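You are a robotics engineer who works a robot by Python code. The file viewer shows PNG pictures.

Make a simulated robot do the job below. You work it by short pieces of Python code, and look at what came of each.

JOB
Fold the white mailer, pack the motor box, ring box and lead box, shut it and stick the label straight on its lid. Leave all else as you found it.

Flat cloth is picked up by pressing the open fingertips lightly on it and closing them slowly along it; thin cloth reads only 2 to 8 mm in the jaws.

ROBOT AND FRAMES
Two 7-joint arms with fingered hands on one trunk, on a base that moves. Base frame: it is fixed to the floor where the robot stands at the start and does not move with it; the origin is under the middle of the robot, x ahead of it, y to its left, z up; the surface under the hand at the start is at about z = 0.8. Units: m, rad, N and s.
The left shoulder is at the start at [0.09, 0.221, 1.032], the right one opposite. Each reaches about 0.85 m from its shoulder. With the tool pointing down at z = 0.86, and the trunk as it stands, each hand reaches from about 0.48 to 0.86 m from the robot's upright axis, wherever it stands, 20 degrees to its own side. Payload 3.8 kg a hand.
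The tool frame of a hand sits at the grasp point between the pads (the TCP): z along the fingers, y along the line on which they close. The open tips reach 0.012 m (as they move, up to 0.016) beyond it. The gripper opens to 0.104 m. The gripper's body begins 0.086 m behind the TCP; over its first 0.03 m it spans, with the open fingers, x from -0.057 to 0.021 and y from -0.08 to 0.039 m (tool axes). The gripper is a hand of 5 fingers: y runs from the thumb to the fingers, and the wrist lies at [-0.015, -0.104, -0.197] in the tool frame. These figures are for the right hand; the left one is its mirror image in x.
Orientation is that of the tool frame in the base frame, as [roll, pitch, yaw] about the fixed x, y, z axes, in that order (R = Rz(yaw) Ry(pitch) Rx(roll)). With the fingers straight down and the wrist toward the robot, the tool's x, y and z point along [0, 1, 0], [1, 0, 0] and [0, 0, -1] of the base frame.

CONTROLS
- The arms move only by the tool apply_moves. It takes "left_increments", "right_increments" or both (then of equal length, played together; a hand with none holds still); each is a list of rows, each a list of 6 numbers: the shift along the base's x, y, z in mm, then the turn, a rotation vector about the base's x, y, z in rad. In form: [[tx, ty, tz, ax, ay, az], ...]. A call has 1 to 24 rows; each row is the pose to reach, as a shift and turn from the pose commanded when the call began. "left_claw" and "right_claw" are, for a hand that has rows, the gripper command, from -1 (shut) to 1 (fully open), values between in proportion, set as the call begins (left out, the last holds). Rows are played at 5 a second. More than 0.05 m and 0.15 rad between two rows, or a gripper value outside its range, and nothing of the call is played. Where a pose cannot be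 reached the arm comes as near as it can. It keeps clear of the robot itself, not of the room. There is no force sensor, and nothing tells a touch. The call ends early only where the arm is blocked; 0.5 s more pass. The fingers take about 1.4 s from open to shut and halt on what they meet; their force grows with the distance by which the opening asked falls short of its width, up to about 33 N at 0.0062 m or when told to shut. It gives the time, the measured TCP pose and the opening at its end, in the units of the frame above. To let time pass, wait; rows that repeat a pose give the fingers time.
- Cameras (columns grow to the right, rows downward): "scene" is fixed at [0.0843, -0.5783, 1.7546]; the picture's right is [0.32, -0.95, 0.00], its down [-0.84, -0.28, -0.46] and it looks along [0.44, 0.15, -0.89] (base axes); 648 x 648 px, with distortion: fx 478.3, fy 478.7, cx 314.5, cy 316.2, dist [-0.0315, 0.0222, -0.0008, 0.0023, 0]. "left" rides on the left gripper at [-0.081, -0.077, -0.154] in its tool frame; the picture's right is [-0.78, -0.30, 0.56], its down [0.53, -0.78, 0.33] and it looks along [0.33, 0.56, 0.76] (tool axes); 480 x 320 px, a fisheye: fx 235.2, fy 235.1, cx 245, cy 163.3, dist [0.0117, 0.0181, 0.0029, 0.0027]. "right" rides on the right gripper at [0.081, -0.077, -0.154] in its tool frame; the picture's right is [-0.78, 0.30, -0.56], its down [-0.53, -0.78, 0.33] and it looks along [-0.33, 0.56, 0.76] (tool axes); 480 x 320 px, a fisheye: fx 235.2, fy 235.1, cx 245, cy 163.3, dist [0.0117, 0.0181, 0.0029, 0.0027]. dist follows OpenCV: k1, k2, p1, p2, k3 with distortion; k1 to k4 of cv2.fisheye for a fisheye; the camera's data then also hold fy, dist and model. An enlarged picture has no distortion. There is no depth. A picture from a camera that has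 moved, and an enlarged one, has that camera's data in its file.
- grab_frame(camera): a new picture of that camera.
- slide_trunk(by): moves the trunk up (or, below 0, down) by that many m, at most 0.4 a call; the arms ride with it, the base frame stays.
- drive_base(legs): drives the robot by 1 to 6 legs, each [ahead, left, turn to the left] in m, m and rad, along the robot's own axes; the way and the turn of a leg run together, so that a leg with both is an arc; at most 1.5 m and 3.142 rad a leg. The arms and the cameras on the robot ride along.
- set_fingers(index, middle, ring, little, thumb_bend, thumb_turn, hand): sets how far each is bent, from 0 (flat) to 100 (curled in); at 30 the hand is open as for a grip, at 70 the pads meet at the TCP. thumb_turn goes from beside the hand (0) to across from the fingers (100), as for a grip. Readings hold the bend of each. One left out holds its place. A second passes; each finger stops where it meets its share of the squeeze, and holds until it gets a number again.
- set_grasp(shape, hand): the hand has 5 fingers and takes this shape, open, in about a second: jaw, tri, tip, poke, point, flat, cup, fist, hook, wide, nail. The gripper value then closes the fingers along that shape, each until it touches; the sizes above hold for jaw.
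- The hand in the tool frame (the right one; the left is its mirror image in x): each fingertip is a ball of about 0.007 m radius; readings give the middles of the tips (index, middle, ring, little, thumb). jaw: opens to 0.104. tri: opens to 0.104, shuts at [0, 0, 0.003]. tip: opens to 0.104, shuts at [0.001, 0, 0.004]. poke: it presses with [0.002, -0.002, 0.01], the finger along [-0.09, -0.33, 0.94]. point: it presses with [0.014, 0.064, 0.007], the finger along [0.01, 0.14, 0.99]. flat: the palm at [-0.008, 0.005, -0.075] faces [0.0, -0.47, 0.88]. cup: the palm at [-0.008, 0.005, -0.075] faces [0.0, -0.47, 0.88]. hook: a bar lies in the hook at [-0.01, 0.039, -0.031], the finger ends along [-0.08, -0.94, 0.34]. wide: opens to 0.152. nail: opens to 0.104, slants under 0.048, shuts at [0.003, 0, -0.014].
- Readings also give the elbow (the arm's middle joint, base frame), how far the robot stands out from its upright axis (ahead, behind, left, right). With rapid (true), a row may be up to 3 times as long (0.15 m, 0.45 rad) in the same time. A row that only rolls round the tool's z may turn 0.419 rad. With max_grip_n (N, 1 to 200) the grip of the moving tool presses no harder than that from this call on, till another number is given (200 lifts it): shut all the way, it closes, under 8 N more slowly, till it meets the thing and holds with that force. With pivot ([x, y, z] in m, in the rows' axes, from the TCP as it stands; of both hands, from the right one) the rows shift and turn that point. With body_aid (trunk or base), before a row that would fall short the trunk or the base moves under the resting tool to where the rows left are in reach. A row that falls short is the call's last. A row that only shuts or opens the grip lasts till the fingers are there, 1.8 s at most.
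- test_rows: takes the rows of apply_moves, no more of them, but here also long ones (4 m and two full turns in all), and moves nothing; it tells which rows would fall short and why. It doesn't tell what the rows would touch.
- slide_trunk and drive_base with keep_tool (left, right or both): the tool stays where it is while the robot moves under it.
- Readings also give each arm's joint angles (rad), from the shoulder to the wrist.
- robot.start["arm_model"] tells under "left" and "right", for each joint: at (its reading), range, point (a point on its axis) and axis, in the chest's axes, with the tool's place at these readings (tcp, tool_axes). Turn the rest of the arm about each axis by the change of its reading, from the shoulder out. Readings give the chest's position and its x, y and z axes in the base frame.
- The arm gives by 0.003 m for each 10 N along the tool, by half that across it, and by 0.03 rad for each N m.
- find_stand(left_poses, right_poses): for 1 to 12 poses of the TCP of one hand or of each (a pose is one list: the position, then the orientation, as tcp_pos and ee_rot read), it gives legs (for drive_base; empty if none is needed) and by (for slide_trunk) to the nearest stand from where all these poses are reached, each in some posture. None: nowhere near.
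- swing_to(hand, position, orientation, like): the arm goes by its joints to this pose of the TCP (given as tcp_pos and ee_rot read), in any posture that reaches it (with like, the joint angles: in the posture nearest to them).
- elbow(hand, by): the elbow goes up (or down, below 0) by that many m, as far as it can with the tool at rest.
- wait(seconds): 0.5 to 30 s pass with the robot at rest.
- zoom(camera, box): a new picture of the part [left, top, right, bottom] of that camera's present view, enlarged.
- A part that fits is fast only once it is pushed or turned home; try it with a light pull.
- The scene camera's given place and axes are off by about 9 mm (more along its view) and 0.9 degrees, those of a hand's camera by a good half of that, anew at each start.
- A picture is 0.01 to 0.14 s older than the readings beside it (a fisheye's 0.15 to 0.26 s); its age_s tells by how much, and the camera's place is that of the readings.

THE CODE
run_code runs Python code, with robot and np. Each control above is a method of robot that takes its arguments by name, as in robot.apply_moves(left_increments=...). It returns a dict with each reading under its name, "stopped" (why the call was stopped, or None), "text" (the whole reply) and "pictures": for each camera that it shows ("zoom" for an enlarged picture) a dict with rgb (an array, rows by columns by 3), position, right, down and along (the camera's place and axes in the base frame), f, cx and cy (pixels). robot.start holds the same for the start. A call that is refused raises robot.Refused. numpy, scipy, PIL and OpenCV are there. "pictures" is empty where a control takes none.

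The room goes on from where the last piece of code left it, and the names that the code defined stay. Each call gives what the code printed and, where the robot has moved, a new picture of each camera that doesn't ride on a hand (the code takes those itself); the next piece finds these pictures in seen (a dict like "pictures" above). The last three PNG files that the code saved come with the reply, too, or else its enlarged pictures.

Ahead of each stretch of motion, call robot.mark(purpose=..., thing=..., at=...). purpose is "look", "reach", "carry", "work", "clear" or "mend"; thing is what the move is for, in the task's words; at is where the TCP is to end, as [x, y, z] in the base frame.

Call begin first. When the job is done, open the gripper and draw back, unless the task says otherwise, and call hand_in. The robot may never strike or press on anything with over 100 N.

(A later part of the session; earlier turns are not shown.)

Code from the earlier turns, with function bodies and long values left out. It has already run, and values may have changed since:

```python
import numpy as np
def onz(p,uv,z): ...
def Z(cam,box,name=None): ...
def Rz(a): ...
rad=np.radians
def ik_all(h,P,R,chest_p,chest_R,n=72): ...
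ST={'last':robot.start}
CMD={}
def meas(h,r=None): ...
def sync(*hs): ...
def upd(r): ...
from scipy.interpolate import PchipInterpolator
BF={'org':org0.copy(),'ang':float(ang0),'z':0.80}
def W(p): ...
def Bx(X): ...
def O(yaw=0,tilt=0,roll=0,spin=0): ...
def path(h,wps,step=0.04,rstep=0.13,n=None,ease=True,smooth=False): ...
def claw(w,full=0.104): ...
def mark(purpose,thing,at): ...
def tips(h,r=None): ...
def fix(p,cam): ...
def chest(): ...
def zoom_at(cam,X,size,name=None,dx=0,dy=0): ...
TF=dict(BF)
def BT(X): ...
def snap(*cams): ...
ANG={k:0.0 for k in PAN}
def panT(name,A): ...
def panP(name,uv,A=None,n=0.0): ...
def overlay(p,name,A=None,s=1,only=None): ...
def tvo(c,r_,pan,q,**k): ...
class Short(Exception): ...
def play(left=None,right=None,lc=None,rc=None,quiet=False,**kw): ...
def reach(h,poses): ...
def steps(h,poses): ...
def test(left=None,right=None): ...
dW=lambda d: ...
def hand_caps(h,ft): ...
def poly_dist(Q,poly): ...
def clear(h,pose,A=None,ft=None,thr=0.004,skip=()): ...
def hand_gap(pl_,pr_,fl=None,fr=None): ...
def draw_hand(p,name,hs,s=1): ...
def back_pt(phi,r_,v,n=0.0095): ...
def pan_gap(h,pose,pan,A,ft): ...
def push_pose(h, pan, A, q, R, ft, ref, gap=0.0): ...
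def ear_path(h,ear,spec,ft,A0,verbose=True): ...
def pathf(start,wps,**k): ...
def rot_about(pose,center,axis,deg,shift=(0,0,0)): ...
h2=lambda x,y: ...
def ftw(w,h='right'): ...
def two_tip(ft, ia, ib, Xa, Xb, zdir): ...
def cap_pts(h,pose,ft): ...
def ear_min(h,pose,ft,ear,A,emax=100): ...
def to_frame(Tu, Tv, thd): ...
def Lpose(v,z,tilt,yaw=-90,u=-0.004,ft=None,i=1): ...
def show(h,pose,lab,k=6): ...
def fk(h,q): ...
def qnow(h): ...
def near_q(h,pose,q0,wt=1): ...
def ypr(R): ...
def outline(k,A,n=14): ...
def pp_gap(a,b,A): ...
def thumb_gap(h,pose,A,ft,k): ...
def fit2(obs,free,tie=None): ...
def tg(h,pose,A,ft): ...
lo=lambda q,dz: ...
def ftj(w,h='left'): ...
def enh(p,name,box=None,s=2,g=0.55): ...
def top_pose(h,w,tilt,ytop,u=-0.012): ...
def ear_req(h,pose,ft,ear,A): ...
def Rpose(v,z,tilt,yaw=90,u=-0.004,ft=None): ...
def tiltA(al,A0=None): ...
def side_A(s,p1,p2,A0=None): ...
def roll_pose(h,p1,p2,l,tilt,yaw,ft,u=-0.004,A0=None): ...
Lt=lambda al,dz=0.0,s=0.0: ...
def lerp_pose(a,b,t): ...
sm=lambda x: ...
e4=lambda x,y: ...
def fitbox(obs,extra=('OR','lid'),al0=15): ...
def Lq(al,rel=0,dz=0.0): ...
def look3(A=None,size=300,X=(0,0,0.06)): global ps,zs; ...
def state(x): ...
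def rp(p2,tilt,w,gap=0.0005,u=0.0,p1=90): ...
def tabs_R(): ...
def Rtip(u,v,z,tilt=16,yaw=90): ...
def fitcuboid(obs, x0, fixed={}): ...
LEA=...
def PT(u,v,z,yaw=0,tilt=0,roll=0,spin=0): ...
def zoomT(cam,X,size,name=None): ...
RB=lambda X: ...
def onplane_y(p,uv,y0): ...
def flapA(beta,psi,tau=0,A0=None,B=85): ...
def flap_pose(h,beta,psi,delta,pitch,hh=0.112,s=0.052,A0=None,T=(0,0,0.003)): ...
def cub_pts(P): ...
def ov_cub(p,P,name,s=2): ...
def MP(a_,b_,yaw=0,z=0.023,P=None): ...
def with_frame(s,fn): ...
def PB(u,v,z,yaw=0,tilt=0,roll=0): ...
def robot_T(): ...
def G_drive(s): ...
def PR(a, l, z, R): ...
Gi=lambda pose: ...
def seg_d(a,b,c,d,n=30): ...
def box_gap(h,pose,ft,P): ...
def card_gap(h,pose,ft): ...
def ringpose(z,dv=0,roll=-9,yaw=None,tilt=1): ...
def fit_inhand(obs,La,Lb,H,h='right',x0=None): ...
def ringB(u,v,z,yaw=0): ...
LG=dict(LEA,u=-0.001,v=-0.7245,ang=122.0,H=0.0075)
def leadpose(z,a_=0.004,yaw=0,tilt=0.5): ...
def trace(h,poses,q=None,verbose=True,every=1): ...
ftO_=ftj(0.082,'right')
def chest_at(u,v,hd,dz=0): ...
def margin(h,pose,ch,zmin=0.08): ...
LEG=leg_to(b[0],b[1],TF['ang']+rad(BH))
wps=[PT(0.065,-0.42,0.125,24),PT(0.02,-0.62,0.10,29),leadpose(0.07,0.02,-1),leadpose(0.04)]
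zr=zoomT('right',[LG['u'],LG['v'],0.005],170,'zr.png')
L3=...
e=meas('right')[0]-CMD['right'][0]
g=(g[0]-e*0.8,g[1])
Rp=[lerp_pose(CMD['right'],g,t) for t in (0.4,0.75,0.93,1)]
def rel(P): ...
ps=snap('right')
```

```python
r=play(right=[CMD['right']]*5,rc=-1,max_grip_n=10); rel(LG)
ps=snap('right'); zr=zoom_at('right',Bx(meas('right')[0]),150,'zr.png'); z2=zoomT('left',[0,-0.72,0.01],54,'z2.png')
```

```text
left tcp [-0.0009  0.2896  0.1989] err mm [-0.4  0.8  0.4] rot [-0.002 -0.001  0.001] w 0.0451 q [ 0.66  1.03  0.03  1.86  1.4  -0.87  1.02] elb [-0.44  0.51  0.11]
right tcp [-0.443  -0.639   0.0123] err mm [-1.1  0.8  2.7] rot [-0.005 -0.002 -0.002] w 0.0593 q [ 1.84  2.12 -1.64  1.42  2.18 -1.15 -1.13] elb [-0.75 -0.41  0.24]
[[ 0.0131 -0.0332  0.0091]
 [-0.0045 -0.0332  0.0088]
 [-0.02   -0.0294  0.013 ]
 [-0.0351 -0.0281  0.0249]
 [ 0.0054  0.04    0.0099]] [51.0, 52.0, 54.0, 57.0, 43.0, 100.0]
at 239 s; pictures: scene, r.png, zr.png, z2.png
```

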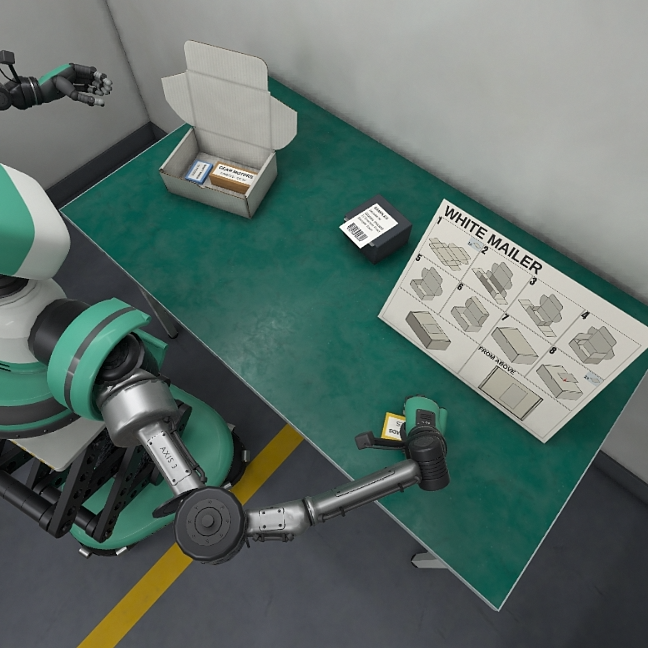

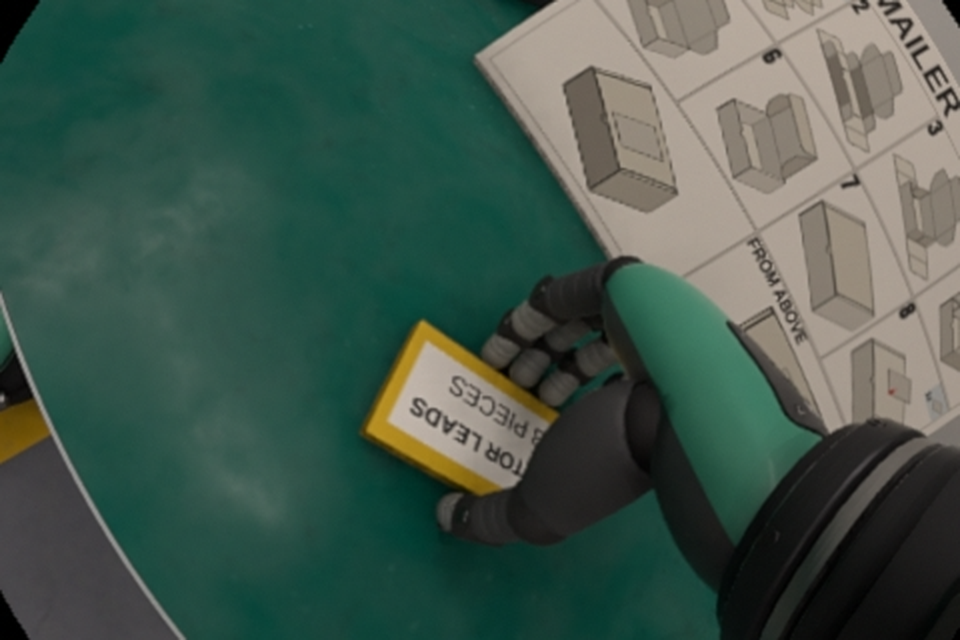

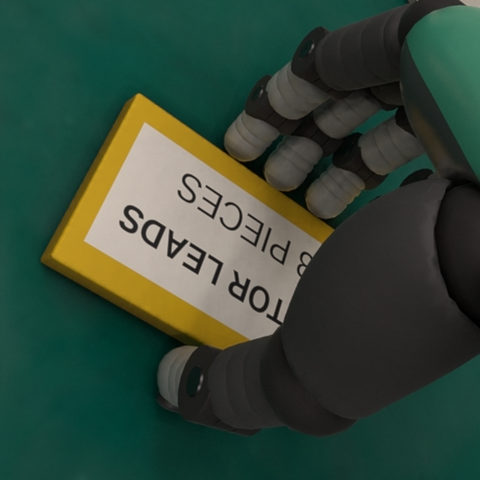

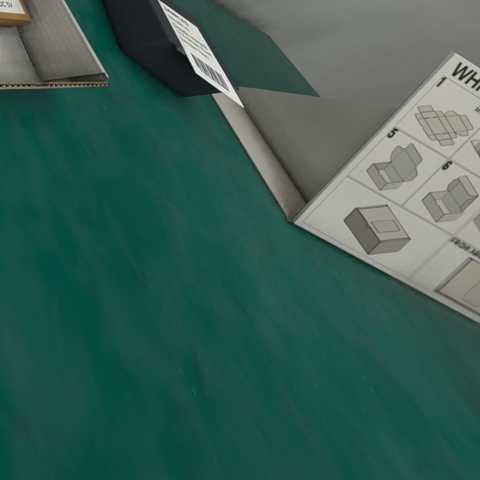

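```python
c0=CMD['right']
r=play(right=[(c0[0]+[0,0,z],c0[1]) for z in (0.001,0.0015,0.0015)]); rel(LG)
zr=zoom_at('right',Bx(meas('right')[0]),150,'zr.png')
```

```text
left tcp [-0.0007  0.2891  0.1991] err mm [-0.2  0.3  0.6] rot [-0.002 -0.001  0.001] w 0.0451 q [ 0.66  1.03  0.03  1.86  1.4  -0.87  1.02] elb [-0.44  0.51  0.11]
right tcp [-0.4414 -0.6402  0.012 ] err mm [ 0.5 -0.4  0.9] rot [ 0.    -0.008  0.   ] w 0.0459 q [ 1.84  2.12 -1.65  1.41  2.18 -1.15 -1.13] elb [-0.75 -0.42  0.23]
[[ 0.0117 -0.0272  0.0091]
 [-0.006  -0.0263  0.0087]
 [-0.0233 -0.0242  0.0129]
 [-0.0365 -0.0209  0.0251]
 [ 0.0048  0.0384  0.009 ]] [58.0, 58.0, 60.0, 64.0, 48.0, 99.0]
at 240 s; pictures: scene, zr.png
```

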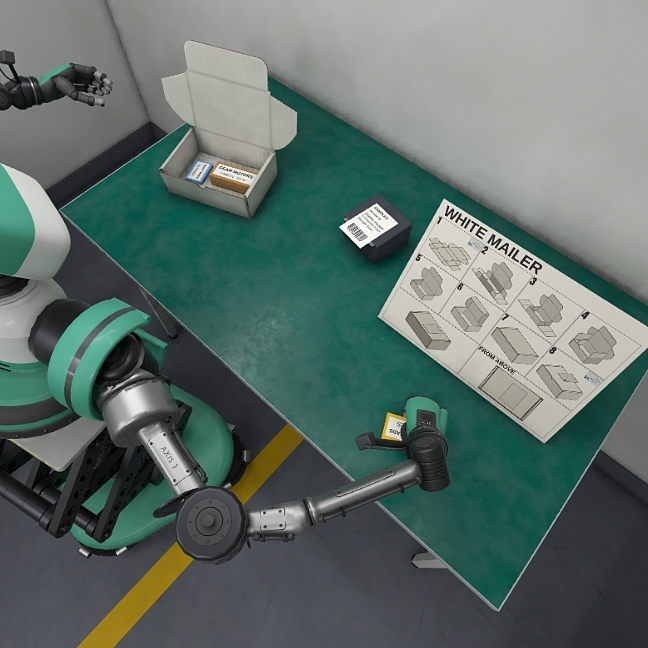

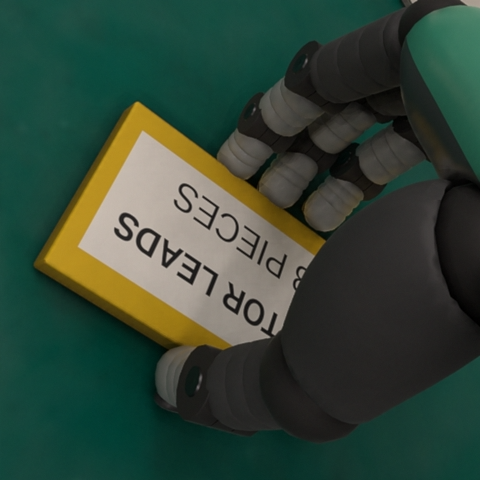

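```python
c0=CMD['right']
Rp=[(c0[0]+[0,0,z],c0[1]) for z in (0.002,0.006,0.013,0.022,0.033)]
mark('carry','lead box',PB(0.01,-0.035,0.05)[0])
r=play(right=Rp); print(np.round(r['right_fingertips'],4),r['right_bend'])
ps=snap('right'); zr=zoom_at('right',Bx(meas('right')[0]),150,'zr.png')
```

```text
left tcp [-0.0013  0.2892  0.1986] err mm [-0.7  0.5  0.1] rot [0. 0. 0.] w 0.0451 q [ 0.66  1.03  0.03  1.86  1.4  -0.87  1.02] elb [-0.44  0.51  0.11]
right tcp [-0.4417 -0.6402  0.0437] err mm [ 0.2 -0.4 -0.4] rot [-0.001 -0.004  0.   ] w 0.0452 q [ 1.81  2.13 -1.54  1.43  2.16 -1.21 -1.08] elb [-0.75 -0.41  0.24]
[[ 0.0066  0.0231  0.0045]
 [-0.0115  0.0226  0.0043]
 [-0.0288  0.0206  0.0001]
 [-0.042   0.0166 -0.0119]
 [-0.0007 -0.0421  0.003 ]] [58.0, 58.0, 60.0, 65.0, 47.0, 99.0]
at 241 s; pictures: scene, r.png, zr.png
```

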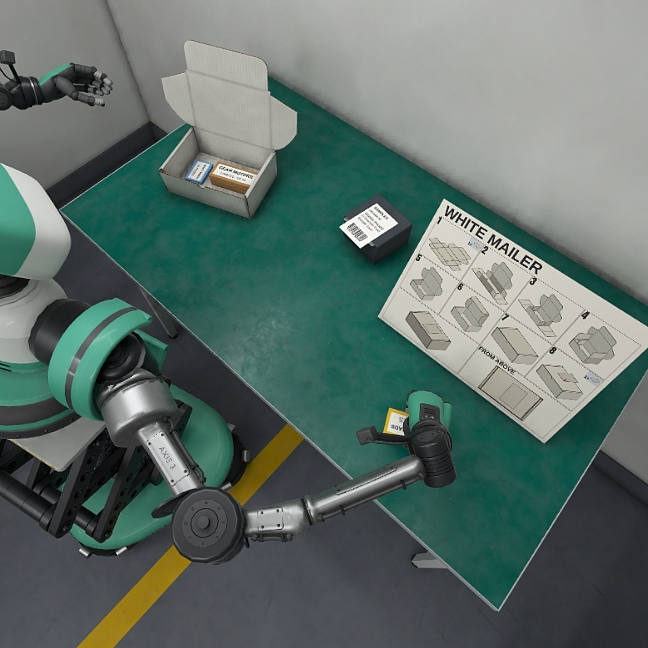

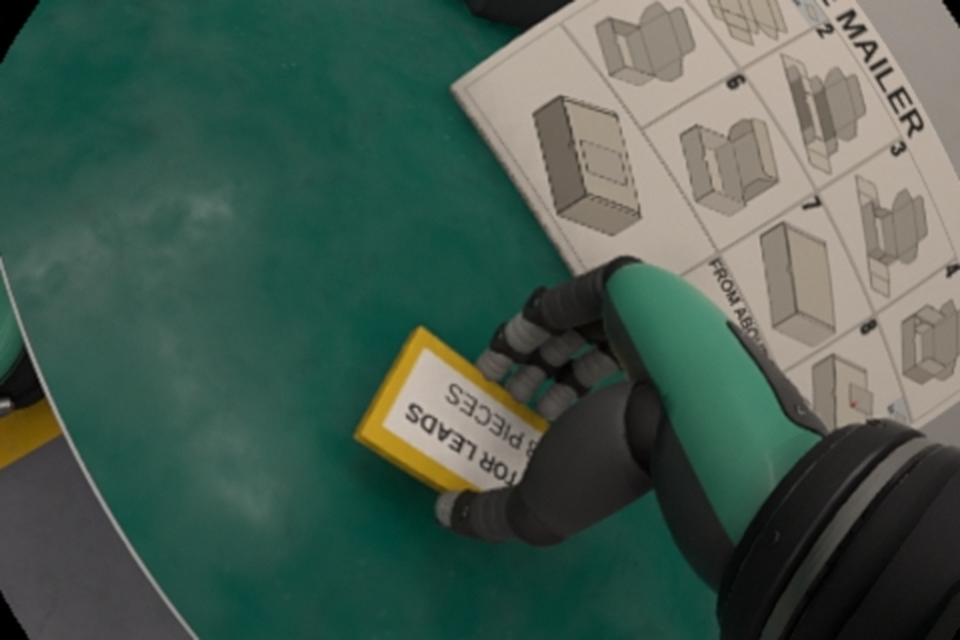

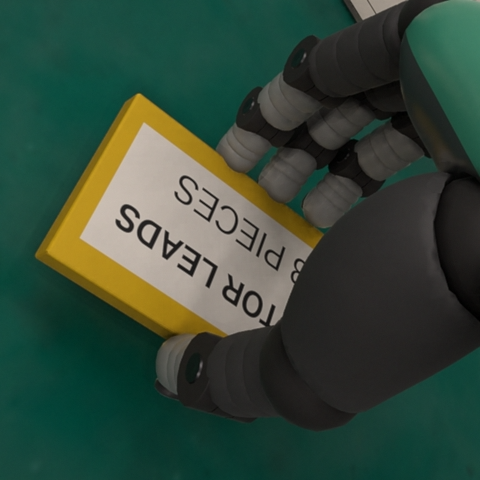

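```python
xin=fit_inhand([(zr,(139,92),(1,-1,1)),(zr,(42,252),(1,1,1)),(zr,(35,257),(1,1,0)),(zr,(127,101),(1,-1,0))],0.1004,0.0553,0.0074,x0=np.array([[1,0,0],[0,-1,0],[0,0,-1.]]))
def leadB(u,v,z,yaw=0): R=O(yaw,0.5,0); return (W([u,v,z])-R@np.array([-0.004,-0.0095,0.0125]),R)   # underside centre
c=BT(CMD['right'][0])
wps=[PT(0.012,-0.66,0.062,30),PT(0.055,-0.45,0.085,25),PT(0.10,-0.24,0.125,23),leadB(-0.015,-0.09,0.115),leadB(0.004,-0.04,0.095)]
Rp=path('right',wps,step=0.042,smooth=True); test(right=Rp); ft=np.array(ST['last']['right_fingertips'])
for p in Rp: 
    X=Bx(p[0]+p[1]@np.array([0.05,-0.0095,0.0125])); print(Bx(p[0]).round(3),'left end',X.round(3),clear('right',p,ANG,ft,0.02),card_gap('right',p,ft))
print(clear('right',leadB(0.009,-0.036,0.0375),ANG,ftj(0.08,'right'),0.02))
```

```text
centre in tool [-0.0036 -0.0098  0.0066] turn [ 1.3 -2.1  4.6] res [0.3 0.3 0.3 0.3]
right d 0.322..0.517 step 0.040 0.021 every row is in reach
[-0.426 -0.616  0.054] left end [-0.442 -0.567  0.041]  m2+107
[-0.409 -0.591  0.062] left end [-0.424 -0.542  0.049]  r2+102
[-0.392 -0.565  0.066] left end [-0.406 -0.516  0.054]  r2+98
[-0.373 -0.538  0.07 ] left end [-0.387 -0.49   0.057]  r2+95
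[-0.354 -0.511  0.073] left end [-0.368 -0.462  0.061]  r2+90
[-0.334 -0.482  0.076] left end [-0.347 -0.433  0.063]  r2+86
[-0.313 -0.452  0.079] left end [-0.325 -0.402  0.067]  r2+81
[-0.292 -0.421  0.083] left end [-0.303 -0.372  0.071]  r2+87
[-0.27 -0.39  0.09] left end [-0.281 -0.34   0.077]  l2+103
[-0.249 -0.358  0.098] left end [-0.259 -0.308  0.086]  l2+127
[-0.227 -0.325  0.108] left end [-0.238 -0.275  0.095]  l2+156
[-0.205 -0.293  0.116] left end [-0.215 -0.243  0.104]  l3+188
[-0.182 -0.262  0.122] left end [-0.192 -0.212  0.11 ]  l3+219
[-0.158 -0.233  0.125] left end [-0.167 -0.183  0.112]  l3+250
[-0.131 -0.207  0.125] left end [-0.14  -0.157  0.113]  palm+280
[-0.102 -0.182  0.126] left end [-0.111 -0.132  0.114]  palm+307
[-0.073 -0.159  0.127] left end [-0.082 -0.109  0.114]  palm+334
[-0.047 -0.136  0.127] left end [-0.056 -0.086  0.115]  palm+362
[-0.025 -0.113  0.127] left end [-0.034 -0.063  0.115]  wrist+388
[-0.008 -0.089  0.128] left end [-0.017 -0.039  0.115]  wrist+412
[ 0.004 -0.064  0.121] left end [-0.005 -0.014  0.109]  wrist+438
[ 0.013 -0.036  0.108] left end [0.004 0.014 0.095] lid:m1+19 wrist+465
B:m2-3 lid:m2-1
at 241 s; pictures: scene
```

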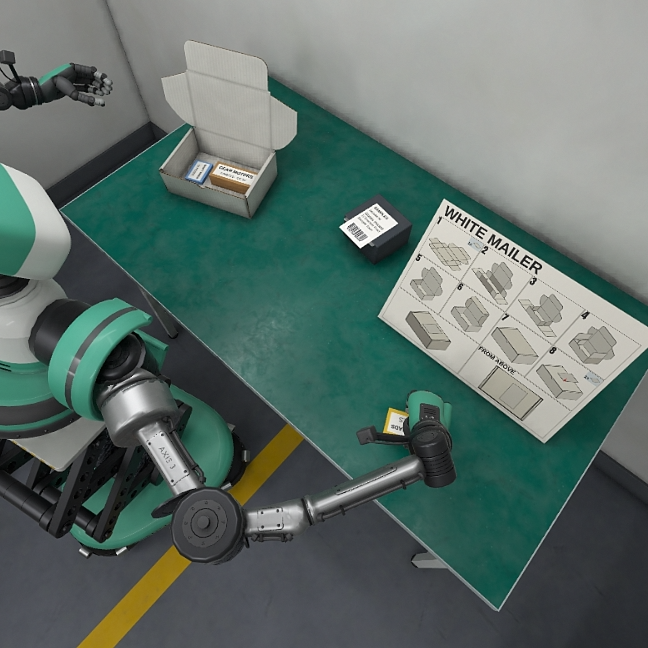

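```python
wps=[PT(0.012,-0.66,0.062,30),PT(0.055,-0.45,0.085,27),PT(0.10,-0.24,0.125,26),leadB(-0.018,-0.09,0.115,4),leadB(0.001,-0.038,0.09,4)]
Rp=path('right',wps,step=0.042,smooth=True)
r=play(right=Rp)
ps=snap('right'); overlay(ps['right'],'r.png',s=2); print(np.round(r['right_fingertips'],4))
```

```text
left tcp [-0.0011  0.2893  0.1984] err mm [-0.5  0.5 -0.1] rot [0. 0. 0.] w 0.0451 q [ 0.65  1.03  0.03  1.85  1.4  -0.87  1.01] elb [-0.44  0.52  0.11]
right tcp [ 0.0077 -0.0345  0.102 ] err mm [-2.4 -1.1 -0.6] rot [-0.001  0.    -0.   ] w 0.0449 q [ 1.75  0.4  -1.26  1.41  0.97 -1.36  0.79] elb [-0.32 -0.28  0.22]
[[ 0.006   0.0216  0.0046]
 [-0.0109  0.0212  0.0039]
 [-0.0278  0.0185 -0.0007]
 [-0.042   0.0166 -0.0119]
 [ 0.0019 -0.0418  0.0025]]
at 246 s; pictures: scene, r.png
```

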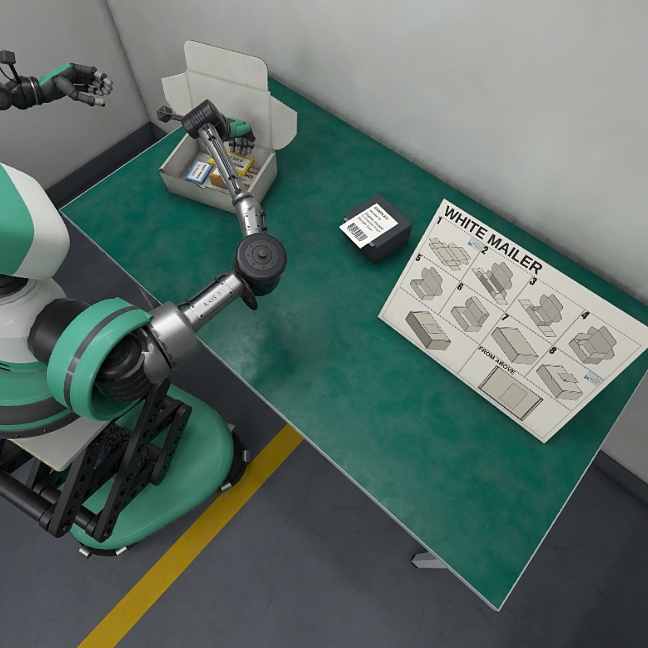

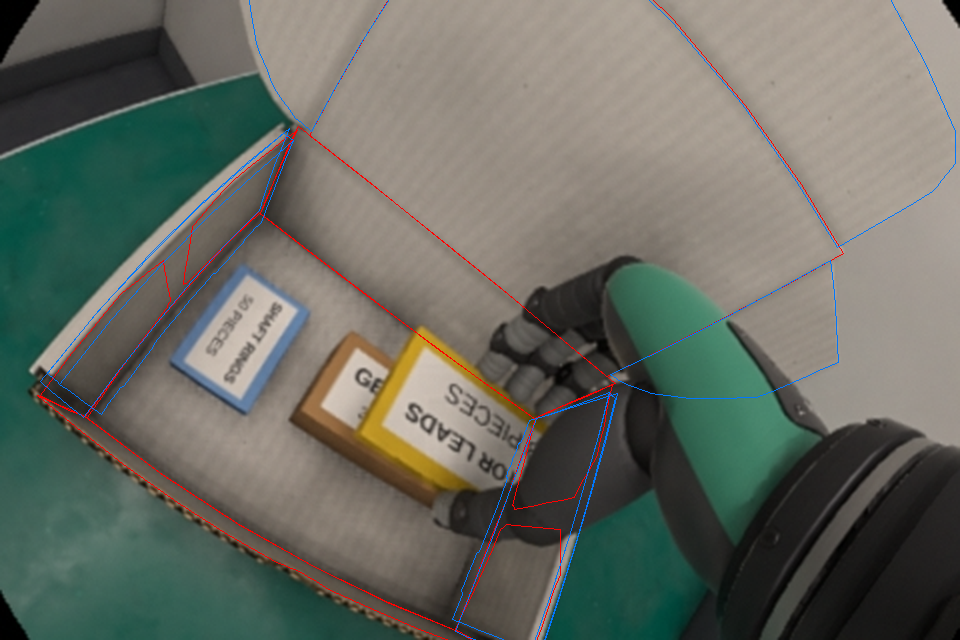

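```python
pr=ps['right']
print([Bx(onz(pr,[h2(*uv)],BF['z']+0.0375)[0]).round(4) for uv in [(354,332),(301,409)]])
Rp=[leadB(0.004,-0.035,z,4) for z in (0.078,0.06,0.047,0.04,0.0365)]
r=play(right=Rp)
mark('clear','lead box',leadB(0.0,-0.035,0.09,4)[0])
r=play(right=[CMD['right']],rc=claw(0.077,0.152),max_grip_n=200); print(tips('right').round(4))
ps=snap('right')
```

```text
[array([0.0347, 0.0277, 0.0375]), array([-0.0169,  0.0293,  0.0375])]
left tcp [-0.0015  0.2893  0.1985] err mm [-0.9  0.5  0. ] rot [0. 0. 0.] w 0.0451 q [ 0.65  1.03  0.03  1.85  1.4  -0.87  1.01] elb [-0.44  0.52  0.11]
right tcp [ 0.0119 -0.0294  0.0514] err mm [-1.1  1.   2.3] rot [-0.001 -0.01  -0.001] w 0.0446 q [ 1.68  0.39 -1.31  1.4   0.9  -1.27  0.83] elb [-0.33 -0.28  0.2 ]
left tcp [-0.0012  0.2893  0.1988] err mm [-0.6  0.6  0.3] rot [0. 0. 0.] w 0.0451 q [ 0.65  1.03  0.03  1.85  1.4  -0.87  1.01] elb [-0.44  0.51  0.11]
right tcp [ 0.0109 -0.0291  0.0472] err mm [-2.2  1.3 -1.9] rot [-0.001 -0.001 -0.   ] w 0.0784 q [ 1.68  0.39 -1.31  1.4   0.91 -1.27  0.83] elb [-0.33 -0.28  0.2 ]
[[ 0.0572 -0.0196  0.043 ]
 [ 0.0574 -0.0365  0.0445]
 [ 0.0586 -0.0541  0.0469]
 [ 0.061  -0.068   0.0621]
 [-0.0383 -0.0321  0.0434]]
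at 249 s; pictures: scene, r.png
```

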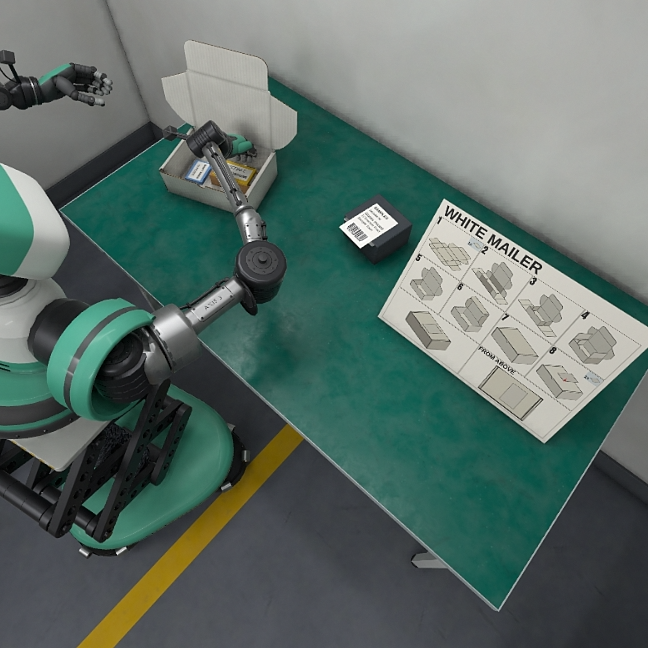

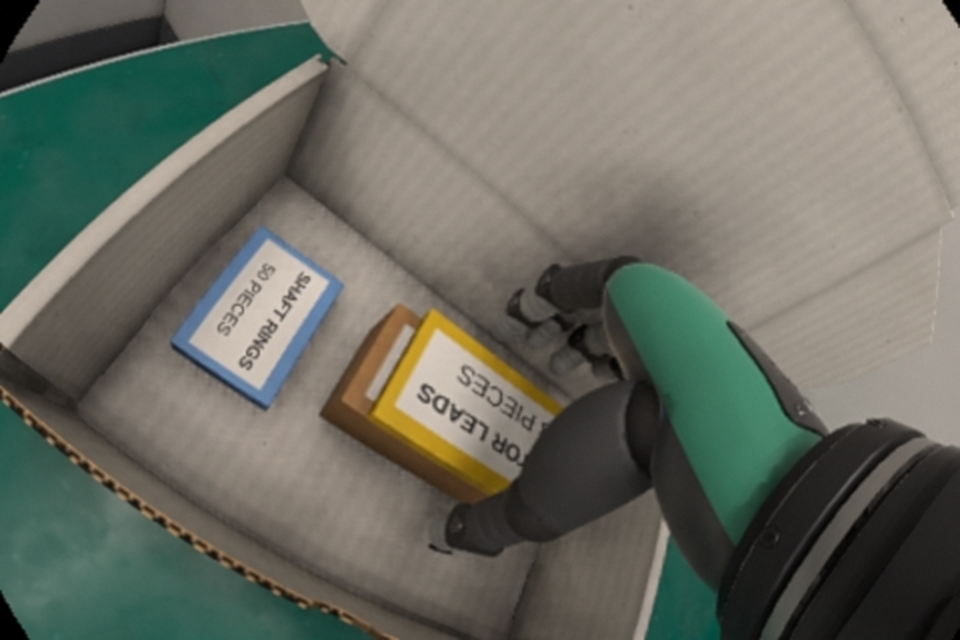

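```python
ch=chest(); f3={h:ftj(0.002,h) for h in ('left','right')}
def best_m(h,pose,zmin=0.09):
    o,d=ik_all(h,*pose,*ch,48); o=[x for x in o if x[1][0]>0.0 and x[1][2]<0.8 and (x[2][2]-TF['z']>zmin) and abs(x[1][4])<2.4 and x[1][5]<0.3]
    if not o: return -1,d,None
    x=max(o,key=lambda x:x[0]); return x[0],d,x
for beta,psi,dls,pits in [(-7,5,(-30,-15),(20,40,60)),(0,50,(0,),(20,40,60)),(4,96,(18,26),(20,35,50,65)),(25,96,(18,26),(40,55,70)),(45,96,(18,26),(55,65,75,85))]:
    for dl in dls:
        for pit in pits:
            (pr_,A),(pl_,_)=flap_pose('right',beta,psi,dl,pit,hh=0.113),flap_pose('left',beta,psi,dl,pit,hh=0.113)
            mr,dr,xr=best_m('right',pr_); ml,dl_,xl=best_m('left',pl_)
            print(beta,psi,dl,pit,'R %.2f d%.2f  L %.2f d%.2f'%(mr,dr,ml,dl_),'|',clear('right',pr_,A,f3['right'],0.008,skip=('DR',)),'|',hand_gap(pl_,pr_,f3['left'],f3['right']), '' if xr is None else xr[1].round(1))
```

```text
-7 5 -30 20 R 1.25 d0.50  L 1.16 d0.45 |  | t3-t3 300 [ 1.6  0.8 -1.3  1.5  1.  -0.4  1.7]
-7 5 -30 40 R 1.20 d0.51  L 1.15 d0.45 |  | cam-cam 298 [ 1.7  0.8 -1.2  1.4  1.  -0.6  1.4]
-7 5 -30 60 R 1.11 d0.51  L 1.00 d0.47 |  | cam-cam 203 [ 1.8  0.7 -1.2  1.4  0.9 -0.8  1.1]
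-7 5 -15 20 R 1.11 d0.55  L 1.36 d0.48 |  | t3-t3 304 [ 1.6  0.7 -1.   1.2  1.7 -0.6  0.8]
-7 5 -15 40 R 1.11 d0.55  L 1.18 d0.49 |  | t3-t3 305 [ 1.8  0.7 -1.3  1.1  1.7 -0.7  0.8]
-7 5 -15 60 R 1.00 d0.56  L 1.00 d0.51 |  | cam-cam 247 [ 1.9  0.6 -1.3  1.1  1.4 -1.   0.7]
0 50 0 20 R 0.96 d0.42  L 0.69 d0.39 |  | t3-t3 259 [ 1.1  0.7 -0.6  1.8  0.3 -1.   2. ]
0 50 0 40 R 0.86 d0.45  L 0.65 d0.42 |  | cam-cam 203 [ 1.8  0.8 -1.3  1.7  0.7 -1.1  2.1]
0 50 0 60 R 0.75 d0.50  L 0.62 d0.47 |  | cam-cam 119 [ 2.2  0.6 -1.7  1.5  1.2 -1.2  1.9]
4 96 18 20 R 0.37 d0.42  L 0.31 d0.43 |  | wrist-wrist 11 [ 1.3  0.5 -1.   1.8 -0.1 -1.6  2.6]
4 96 18 35 R 0.30 d0.44  L 0.14 d0.44 |  | wrist-wrist 16 [ 1.7  0.5 -1.2  1.7  0.4 -1.7  2.7]
4 96 18 50 R 0.33 d0.48  L 0.13 d0.48 |  | wrist-wrist 24 [ 2.   0.5 -1.4  1.6  0.9 -1.7  2.7]
4 96 18 65 R 0.46 d0.53  L 0.26 d0.52 |  | wrist-wrist 34 [ 2.4  0.3 -2.   1.3  1.5 -1.5  2.5]
4 96 26 20 R 0.46 d0.41  L 0.28 d0.40 |  | wrist-wrist 73 [ 1.2  0.5 -0.8  1.9 -0.1 -1.5  2.5]
4 96 26 35 R 0.40 d0.43  L 0.18 d0.42 |  | wrist-wrist 78 [ 1.6  0.6 -1.1  1.8  0.4 -1.6  2.6]
4 96 26 50 R 0.39 d0.47  L 0.20 d0.46 |  | wrist-wrist 86 [ 1.9  0.6 -1.3  1.6  0.9 -1.6  2.6]
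4 96 26 65 R 0.51 d0.52  L 0.28 d0.51 |  | wrist-wrist 96 [ 2.3  0.5 -1.8  1.3  1.4 -1.5  2.5]
25 96 18 40 R 0.33 d0.39  L 0.32 d0.39 |  | wrist-wrist 19 [ 2.4  0.5 -2.2  2.   0.6 -1.5 -2.7]
25 96 18 55 R 0.25 d0.40  L 0.24 d0.41 |  | wrist-wrist 27 [ 1.5  0.6 -1.1  1.9  0.2 -1.8  2.7]
25 96 18 70 R 0.26 d0.44  L 0.05 d0.44 |  | wrist-wrist 37 [ 1.8  0.6 -1.3  1.8  0.8 -1.7  2.7]
25 96 26 40 R 0.28 d0.37  L 0.34 d0.37 |  | wrist-wrist 80 [ 1.2  0.6 -1.   2.  -0.1 -1.5  2.7]
25 96 26 55 R 0.39 d0.39  L 0.25 d0.39 |  | wrist-wrist 89 [ 1.3  0.6 -0.9  2.   0.3 -1.6  2.6]
25 96 26 70 R 0.34 d0.43  L 0.15 d0.42 |  | wrist-wrist 99 [ 1.7  0.7 -1.2  1.8  0.8 -1.6  2.7]
45 96 18 55 R 0.39 d0.37  L 0.24 d0.38 | FR:l3-4 OR:l3-8 SR:l3-9 IR:l3-7 | wrist-wrist 27 [ 2.2  0.5 -2.2  2.1  0.3 -1.6 -2.6]
45 96 18 65 R 0.30 d0.37  L 0.32 d0.38 | FR:l3-1 OR:l3-5 SR:l3-5 IR:l3-5 | wrist-wrist 34 [ 2.4  0.5 -2.3  2.1  0.6 -1.4 -2.6]
45 96 18 75 R 0.27 d0.38  L 0.31 d0.38 | FR:l3+4 OR:l3+0 SR:l3-0 IR:l3-0 | wrist-wrist 41 [ 1.2  0.6 -1.   2.   0.1 -1.7  2.7]
45 96 18 85 R 0.22 d0.40  L 0.21 d0.40 | OR:l3+6 SR:l3+6 IR:l3+6 | wrist-wrist 49 [ 1.6  0.6 -1.2  2.   0.5 -1.7  2.8]
45 96 26 55 R 0.32 d0.36  L 0.30 d0.36 | FR:l3-5 OR:l3-8 SR:l3-9 IR:l3-5 | wrist-wrist 89 [ 2.1  0.7 -2.1  2.1  0.1 -1.4 -2.7]
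45 96 26 65 R 0.31 d0.36  L 0.37 d0.36 | FR:l3-2 OR:l3-6 SR:l3-6 IR:l3-4 | wrist-wrist 96 [ 2.3  0.6 -2.3  2.1  0.4 -1.3 -2.7]
45 96 26 75 R 0.34 d0.37  L 0.32 d0.36 | FR:l3+3 OR:l3-1 SR:l3-1 IR:l3-1 | wrist-wrist 103 [ 1.2  0.7 -0.9  2.1  0.2 -1.6  2.7]
45 96 26 85 R 0.35 d0.39  L 0.21 d0.38 | OR:l3+4 SR:l3+4 IR:l3+4 | wrist-wrist 111 [ 1.3  0.6 -0.9  2.   0.4 -1.7  2.6]
at 249 s; pictures: none, as the robot has not moved
```

```python
B0=ANG['B']; beta0=ANG['lid']+B0-90; print(beta0,ANG['DL'],ANG['DR'])
def flapA(beta,psi,tau=0,A0=None,B=None):
    B=ANG['B'] if B is None else B
    return dict(A0 or ANG,B=B,lid=beta+90-B,DL=psi,DR=psi,tuck=tau)
HH,SS=0.115,0.051
def fp(h,beta,psi,delta,pitch,s=None): return flap_pose(h,beta,psi,delta,pitch,hh=HH,s=SS if s is None else s)[0]
preR=fp('right',beta0,ANG['DR'],-24,25,0.105); preL=fp('left',beta0,ANG['DL'],-20,25,0.105)
print(Bx(preR[0]),Bx(preL[0]))
cR=CMD['right']
w1=(W([0.006,-0.033,0.10]),cR[1])
def mixR(p,t): return (W(p),lerp_pose(cR,preR,t)[1])
Rp=path('right',[w1,mixR([-0.005,-0.08,0.15],0.15),mixR([0.01,-0.19,0.19],0.55),mixR([0.06,-0.228,0.195],0.88),preR],step=0.035,smooth=True)
Lp=[CMD['left']]*(len(Rp)-7)+path('left',[preL],n=7)
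fo={h:ftj(0.05,h) for h in ('left','right')}
for p,l in zip(Rp,Lp): print(Bx(p[0]).round(3),clear('right',p,ANG,ftj(0.077,'right'),0.02),'|',clear('left',l,ANG,fo['left'],0.025))
test(left=Lp,right=Rp)
for s in (0.09,0.07,0.051):
    print(clear('right',fp('right',beta0,ANG['DR'],-24,25,s),ANG,fo['right'],0.03),'|',clear('left',fp('left',beta0,ANG['DL'],-20,25,s),ANG,fo['left'],0.03))
```

```text
-7.0543062996976715 9.71677445441751 1.6785062126363257
[ 0.0983 -0.2184  0.1944] [0.0836 0.2168 0.1962]
[ 0.01  -0.031  0.077] B:m2+10 lid:m2+9 | 
[ 0.006 -0.033  0.102] lid:m2+16 | 
[-0.001 -0.048  0.126]  | 
[-0.005 -0.074  0.146]  | 
[-0.003 -0.101  0.161]  | 
[ 0.    -0.134  0.174]  | 
[ 0.005 -0.166  0.184]  | 
[ 0.01  -0.189  0.19 ]  | 
[ 0.019 -0.207  0.192]  | 
[ 0.033 -0.22   0.194]  | 
[ 0.051 -0.227  0.195]  | 
[ 0.07  -0.226  0.195]  | 
[ 0.098 -0.218  0.194]  | 
left d 0.421..0.453 step 0.018 0.033 every row is in reach
right d 0.480..0.549 step 0.035 0.127 every row is in reach
DR:t3+22 | DL:t3+23
DR:t3+20 | DL:t3+21
DR:i3+20 | DL:i3+21
at 249 s; pictures: scene
```

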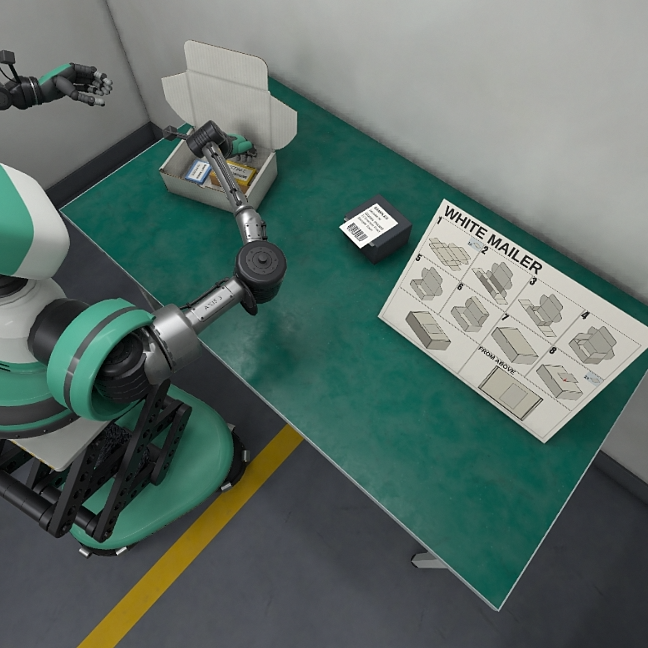

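```python
mark('reach','white mailer: side flaps of the lid',preR[0])
r=play(left=Lp,right=Rp)
look3(size=230,X=(0,0,0.1))
```

```text
left tcp [0.0823 0.2146 0.1947] err mm [-1.3 -2.3 -1.6] rot [ 0.003 -0.005 -0.001] w 0.0451 q [ 1.04  0.76 -0.35  1.71  0.82 -0.94  1.4 ] elb [-0.35  0.45  0.1 ]
right tcp [ 0.0967 -0.2186  0.1937] err mm [-1.6 -0.2 -0.7] rot [-0.004 -0.004  0.003] w 0.0759 q [ 1.44  0.72 -0.75  1.18  1.51 -0.73  0.79] elb [-0.39 -0.37  0.16]
at 253 s; pictures: scene, l.png, r.png, zs.png
```

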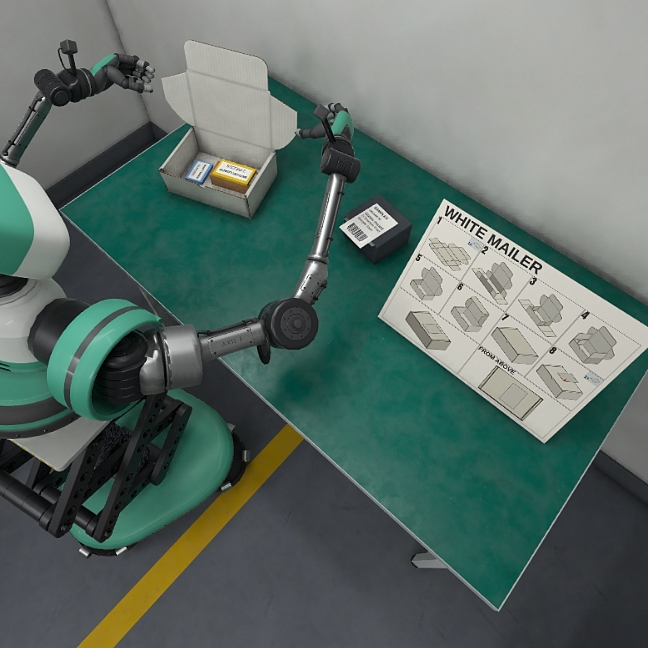

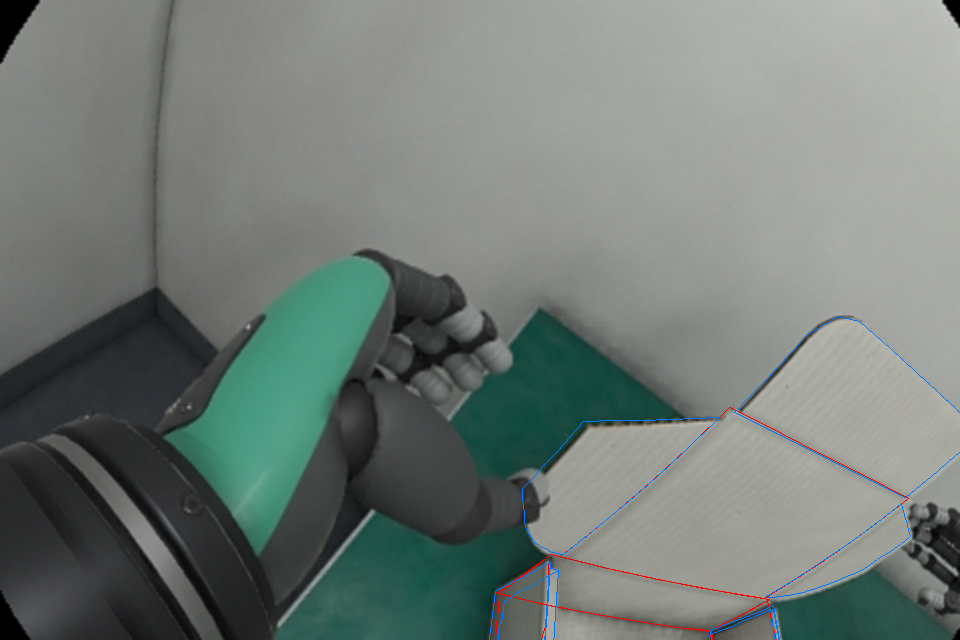

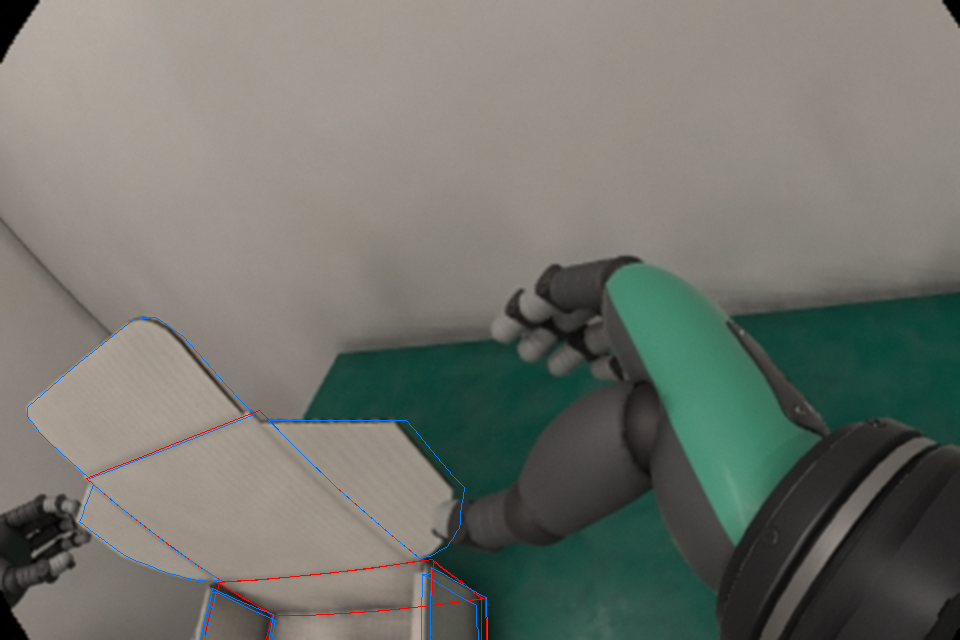

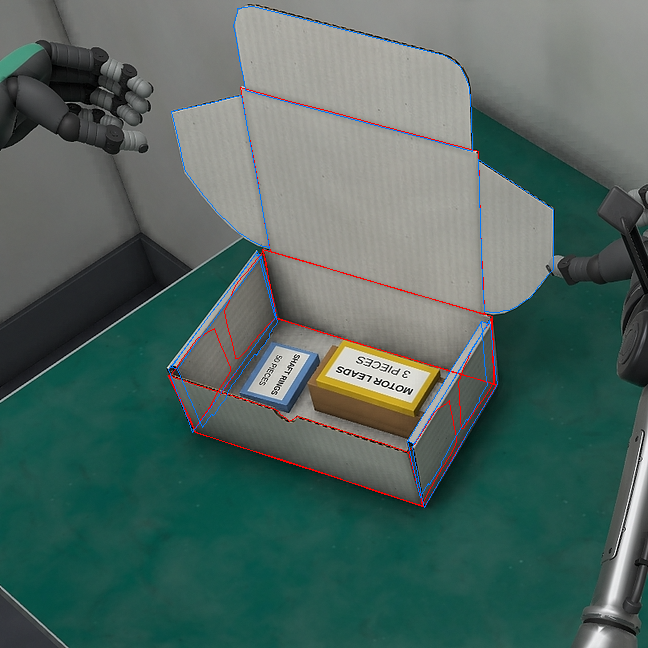

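```python
FS=np.array([(-7,0,-24,25),(-6,25,-14,25),(-5,50,-2,24),(-3,75,14,22),(1,95,27,22),(22,97,28,44),(43,97,28,76)],float)
def fstate(h,x):
    F=FS.copy(); F[0]=(beta0,ANG0['DL' if h=='left' else 'DR'],-20 if h=='left' else -24,25)
    s=[float(PchipInterpolator(np.arange(len(F)),F[:,j])(x)) for j in range(4)]
    return fp(h,*s),flapA(s[0],s[1])
ANG0=dict(ANG)
xs=np.linspace(0,6,19)
test(left=[fstate('left',x)[0] for x in xs],right=[fstate('right',x)[0] for x in xs])
for x in xs[::2]:
    (l,A),(r_,_)=fstate('left',x),fstate('right',x); print(round(x,1),Bx(r_[0]).round(3),clear('right',r_,A,f3['right'],0.01),'|',hand_gap(l,r_,f3['left'],f3['right']))
eL=meas('left')[0]-CMD['left'][0]; eR=meas('right')[0]-CMD['right'][0]; print(eL,eR)
```

```text
left d 0.365..0.458 step 0.054 0.091 every row is in reach
right d 0.373..0.535 step 0.054 0.088 every row is in reach
0.0 [ 0.1   -0.164  0.194] DR:t3-8 | t3-t3 300
0.7 [ 0.085 -0.162  0.196] DR:t3-2 | t3-t3 293
1.3 [ 0.07  -0.156  0.197] DR:m3-1 | t3-t3 279
2.0 [ 0.057 -0.145  0.198] DR:i3-1 | cam-cam 249
2.7 [ 0.046 -0.132  0.198] DR:i3-1 | wrist-wrist 206
3.3 [ 0.039 -0.118  0.196] DR:t3-3 | wrist-wrist 140
4.0 [ 0.032 -0.107  0.194] DR:t3-5 | wrist-wrist 91
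4.7 [ 0.008 -0.106  0.179] DR:t3-5 | wrist-wrist 86
5.3 [-0.015 -0.105  0.155] DR:t3-4 | wrist-wrist 97
6.0 [-0.03  -0.106  0.129] FR:l3+10 DR:t3-4 OR:l3+6 SR:l3+6 IR:l3+6 | wrist-wrist 116
[-0.0014 -0.0022 -0.0016] [-0.0016 -0.0001 -0.0007]
at 253 s; pictures: scene
```

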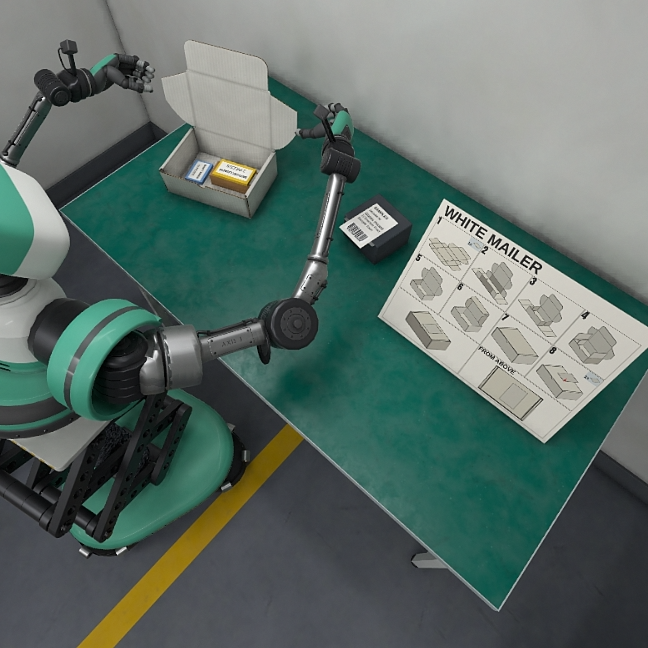

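```python
gL,gR=fstate('left',0)[0],fstate('right',0)[0]
Lp=[lerp_pose(CMD['left'],gL,t) for t in (0.2,0.55,0.87,1)]; Rp=[lerp_pose(CMD['right'],gR,t) for t in (0.2,0.55,0.87,1)]
r=play(left=Lp,right=Rp,lc=claw(0.028),rc=claw(0.028,0.152))
ps=snap('left','right')
def in_flap(h,A=None):
    R,t=panT('D'+h[0].upper(),A or ANG); Q=(tips(h)-t)@R; return np.c_[Q[:,0]-0.158,np.abs(Q[:,1])-0.111,Q[:,2]-0.001].round(4)
print(in_flap('left'),in_flap('right'))
```

```text
left tcp [0.0917 0.1633 0.1953] err mm [-0.9 -0.3  0.2] rot [ 0.001 -0.005 -0.001] w 0.0275 q [ 1.11  0.63 -0.42  1.68  0.68 -0.97  1.47] elb [-0.33  0.41  0.1 ]
right tcp [ 0.0984 -0.1641  0.1928] err mm [-1.5  0.3 -1.4] rot [-0.005 -0.002  0.001] w 0.0291 q [ 1.45  0.68 -0.84  1.27  1.35 -0.67  1.  ] elb [-0.38 -0.35  0.16]
[[ 0.1233  0.0534 -0.0174]
 [ 0.1079  0.06   -0.0179]
 [ 0.0937  0.0713 -0.0184]
 [ 0.0868  0.0888 -0.0161]
 [ 0.1119  0.0462  0.019 ]] [[ 0.1215  0.0551 -0.0163]
 [ 0.1062  0.063  -0.0168]
 [ 0.0923  0.073  -0.0165]
 [ 0.0848  0.0903 -0.0149]
 [ 0.1095  0.045   0.0191]]
at 254 s; pictures: scene, l.png, r.png
```

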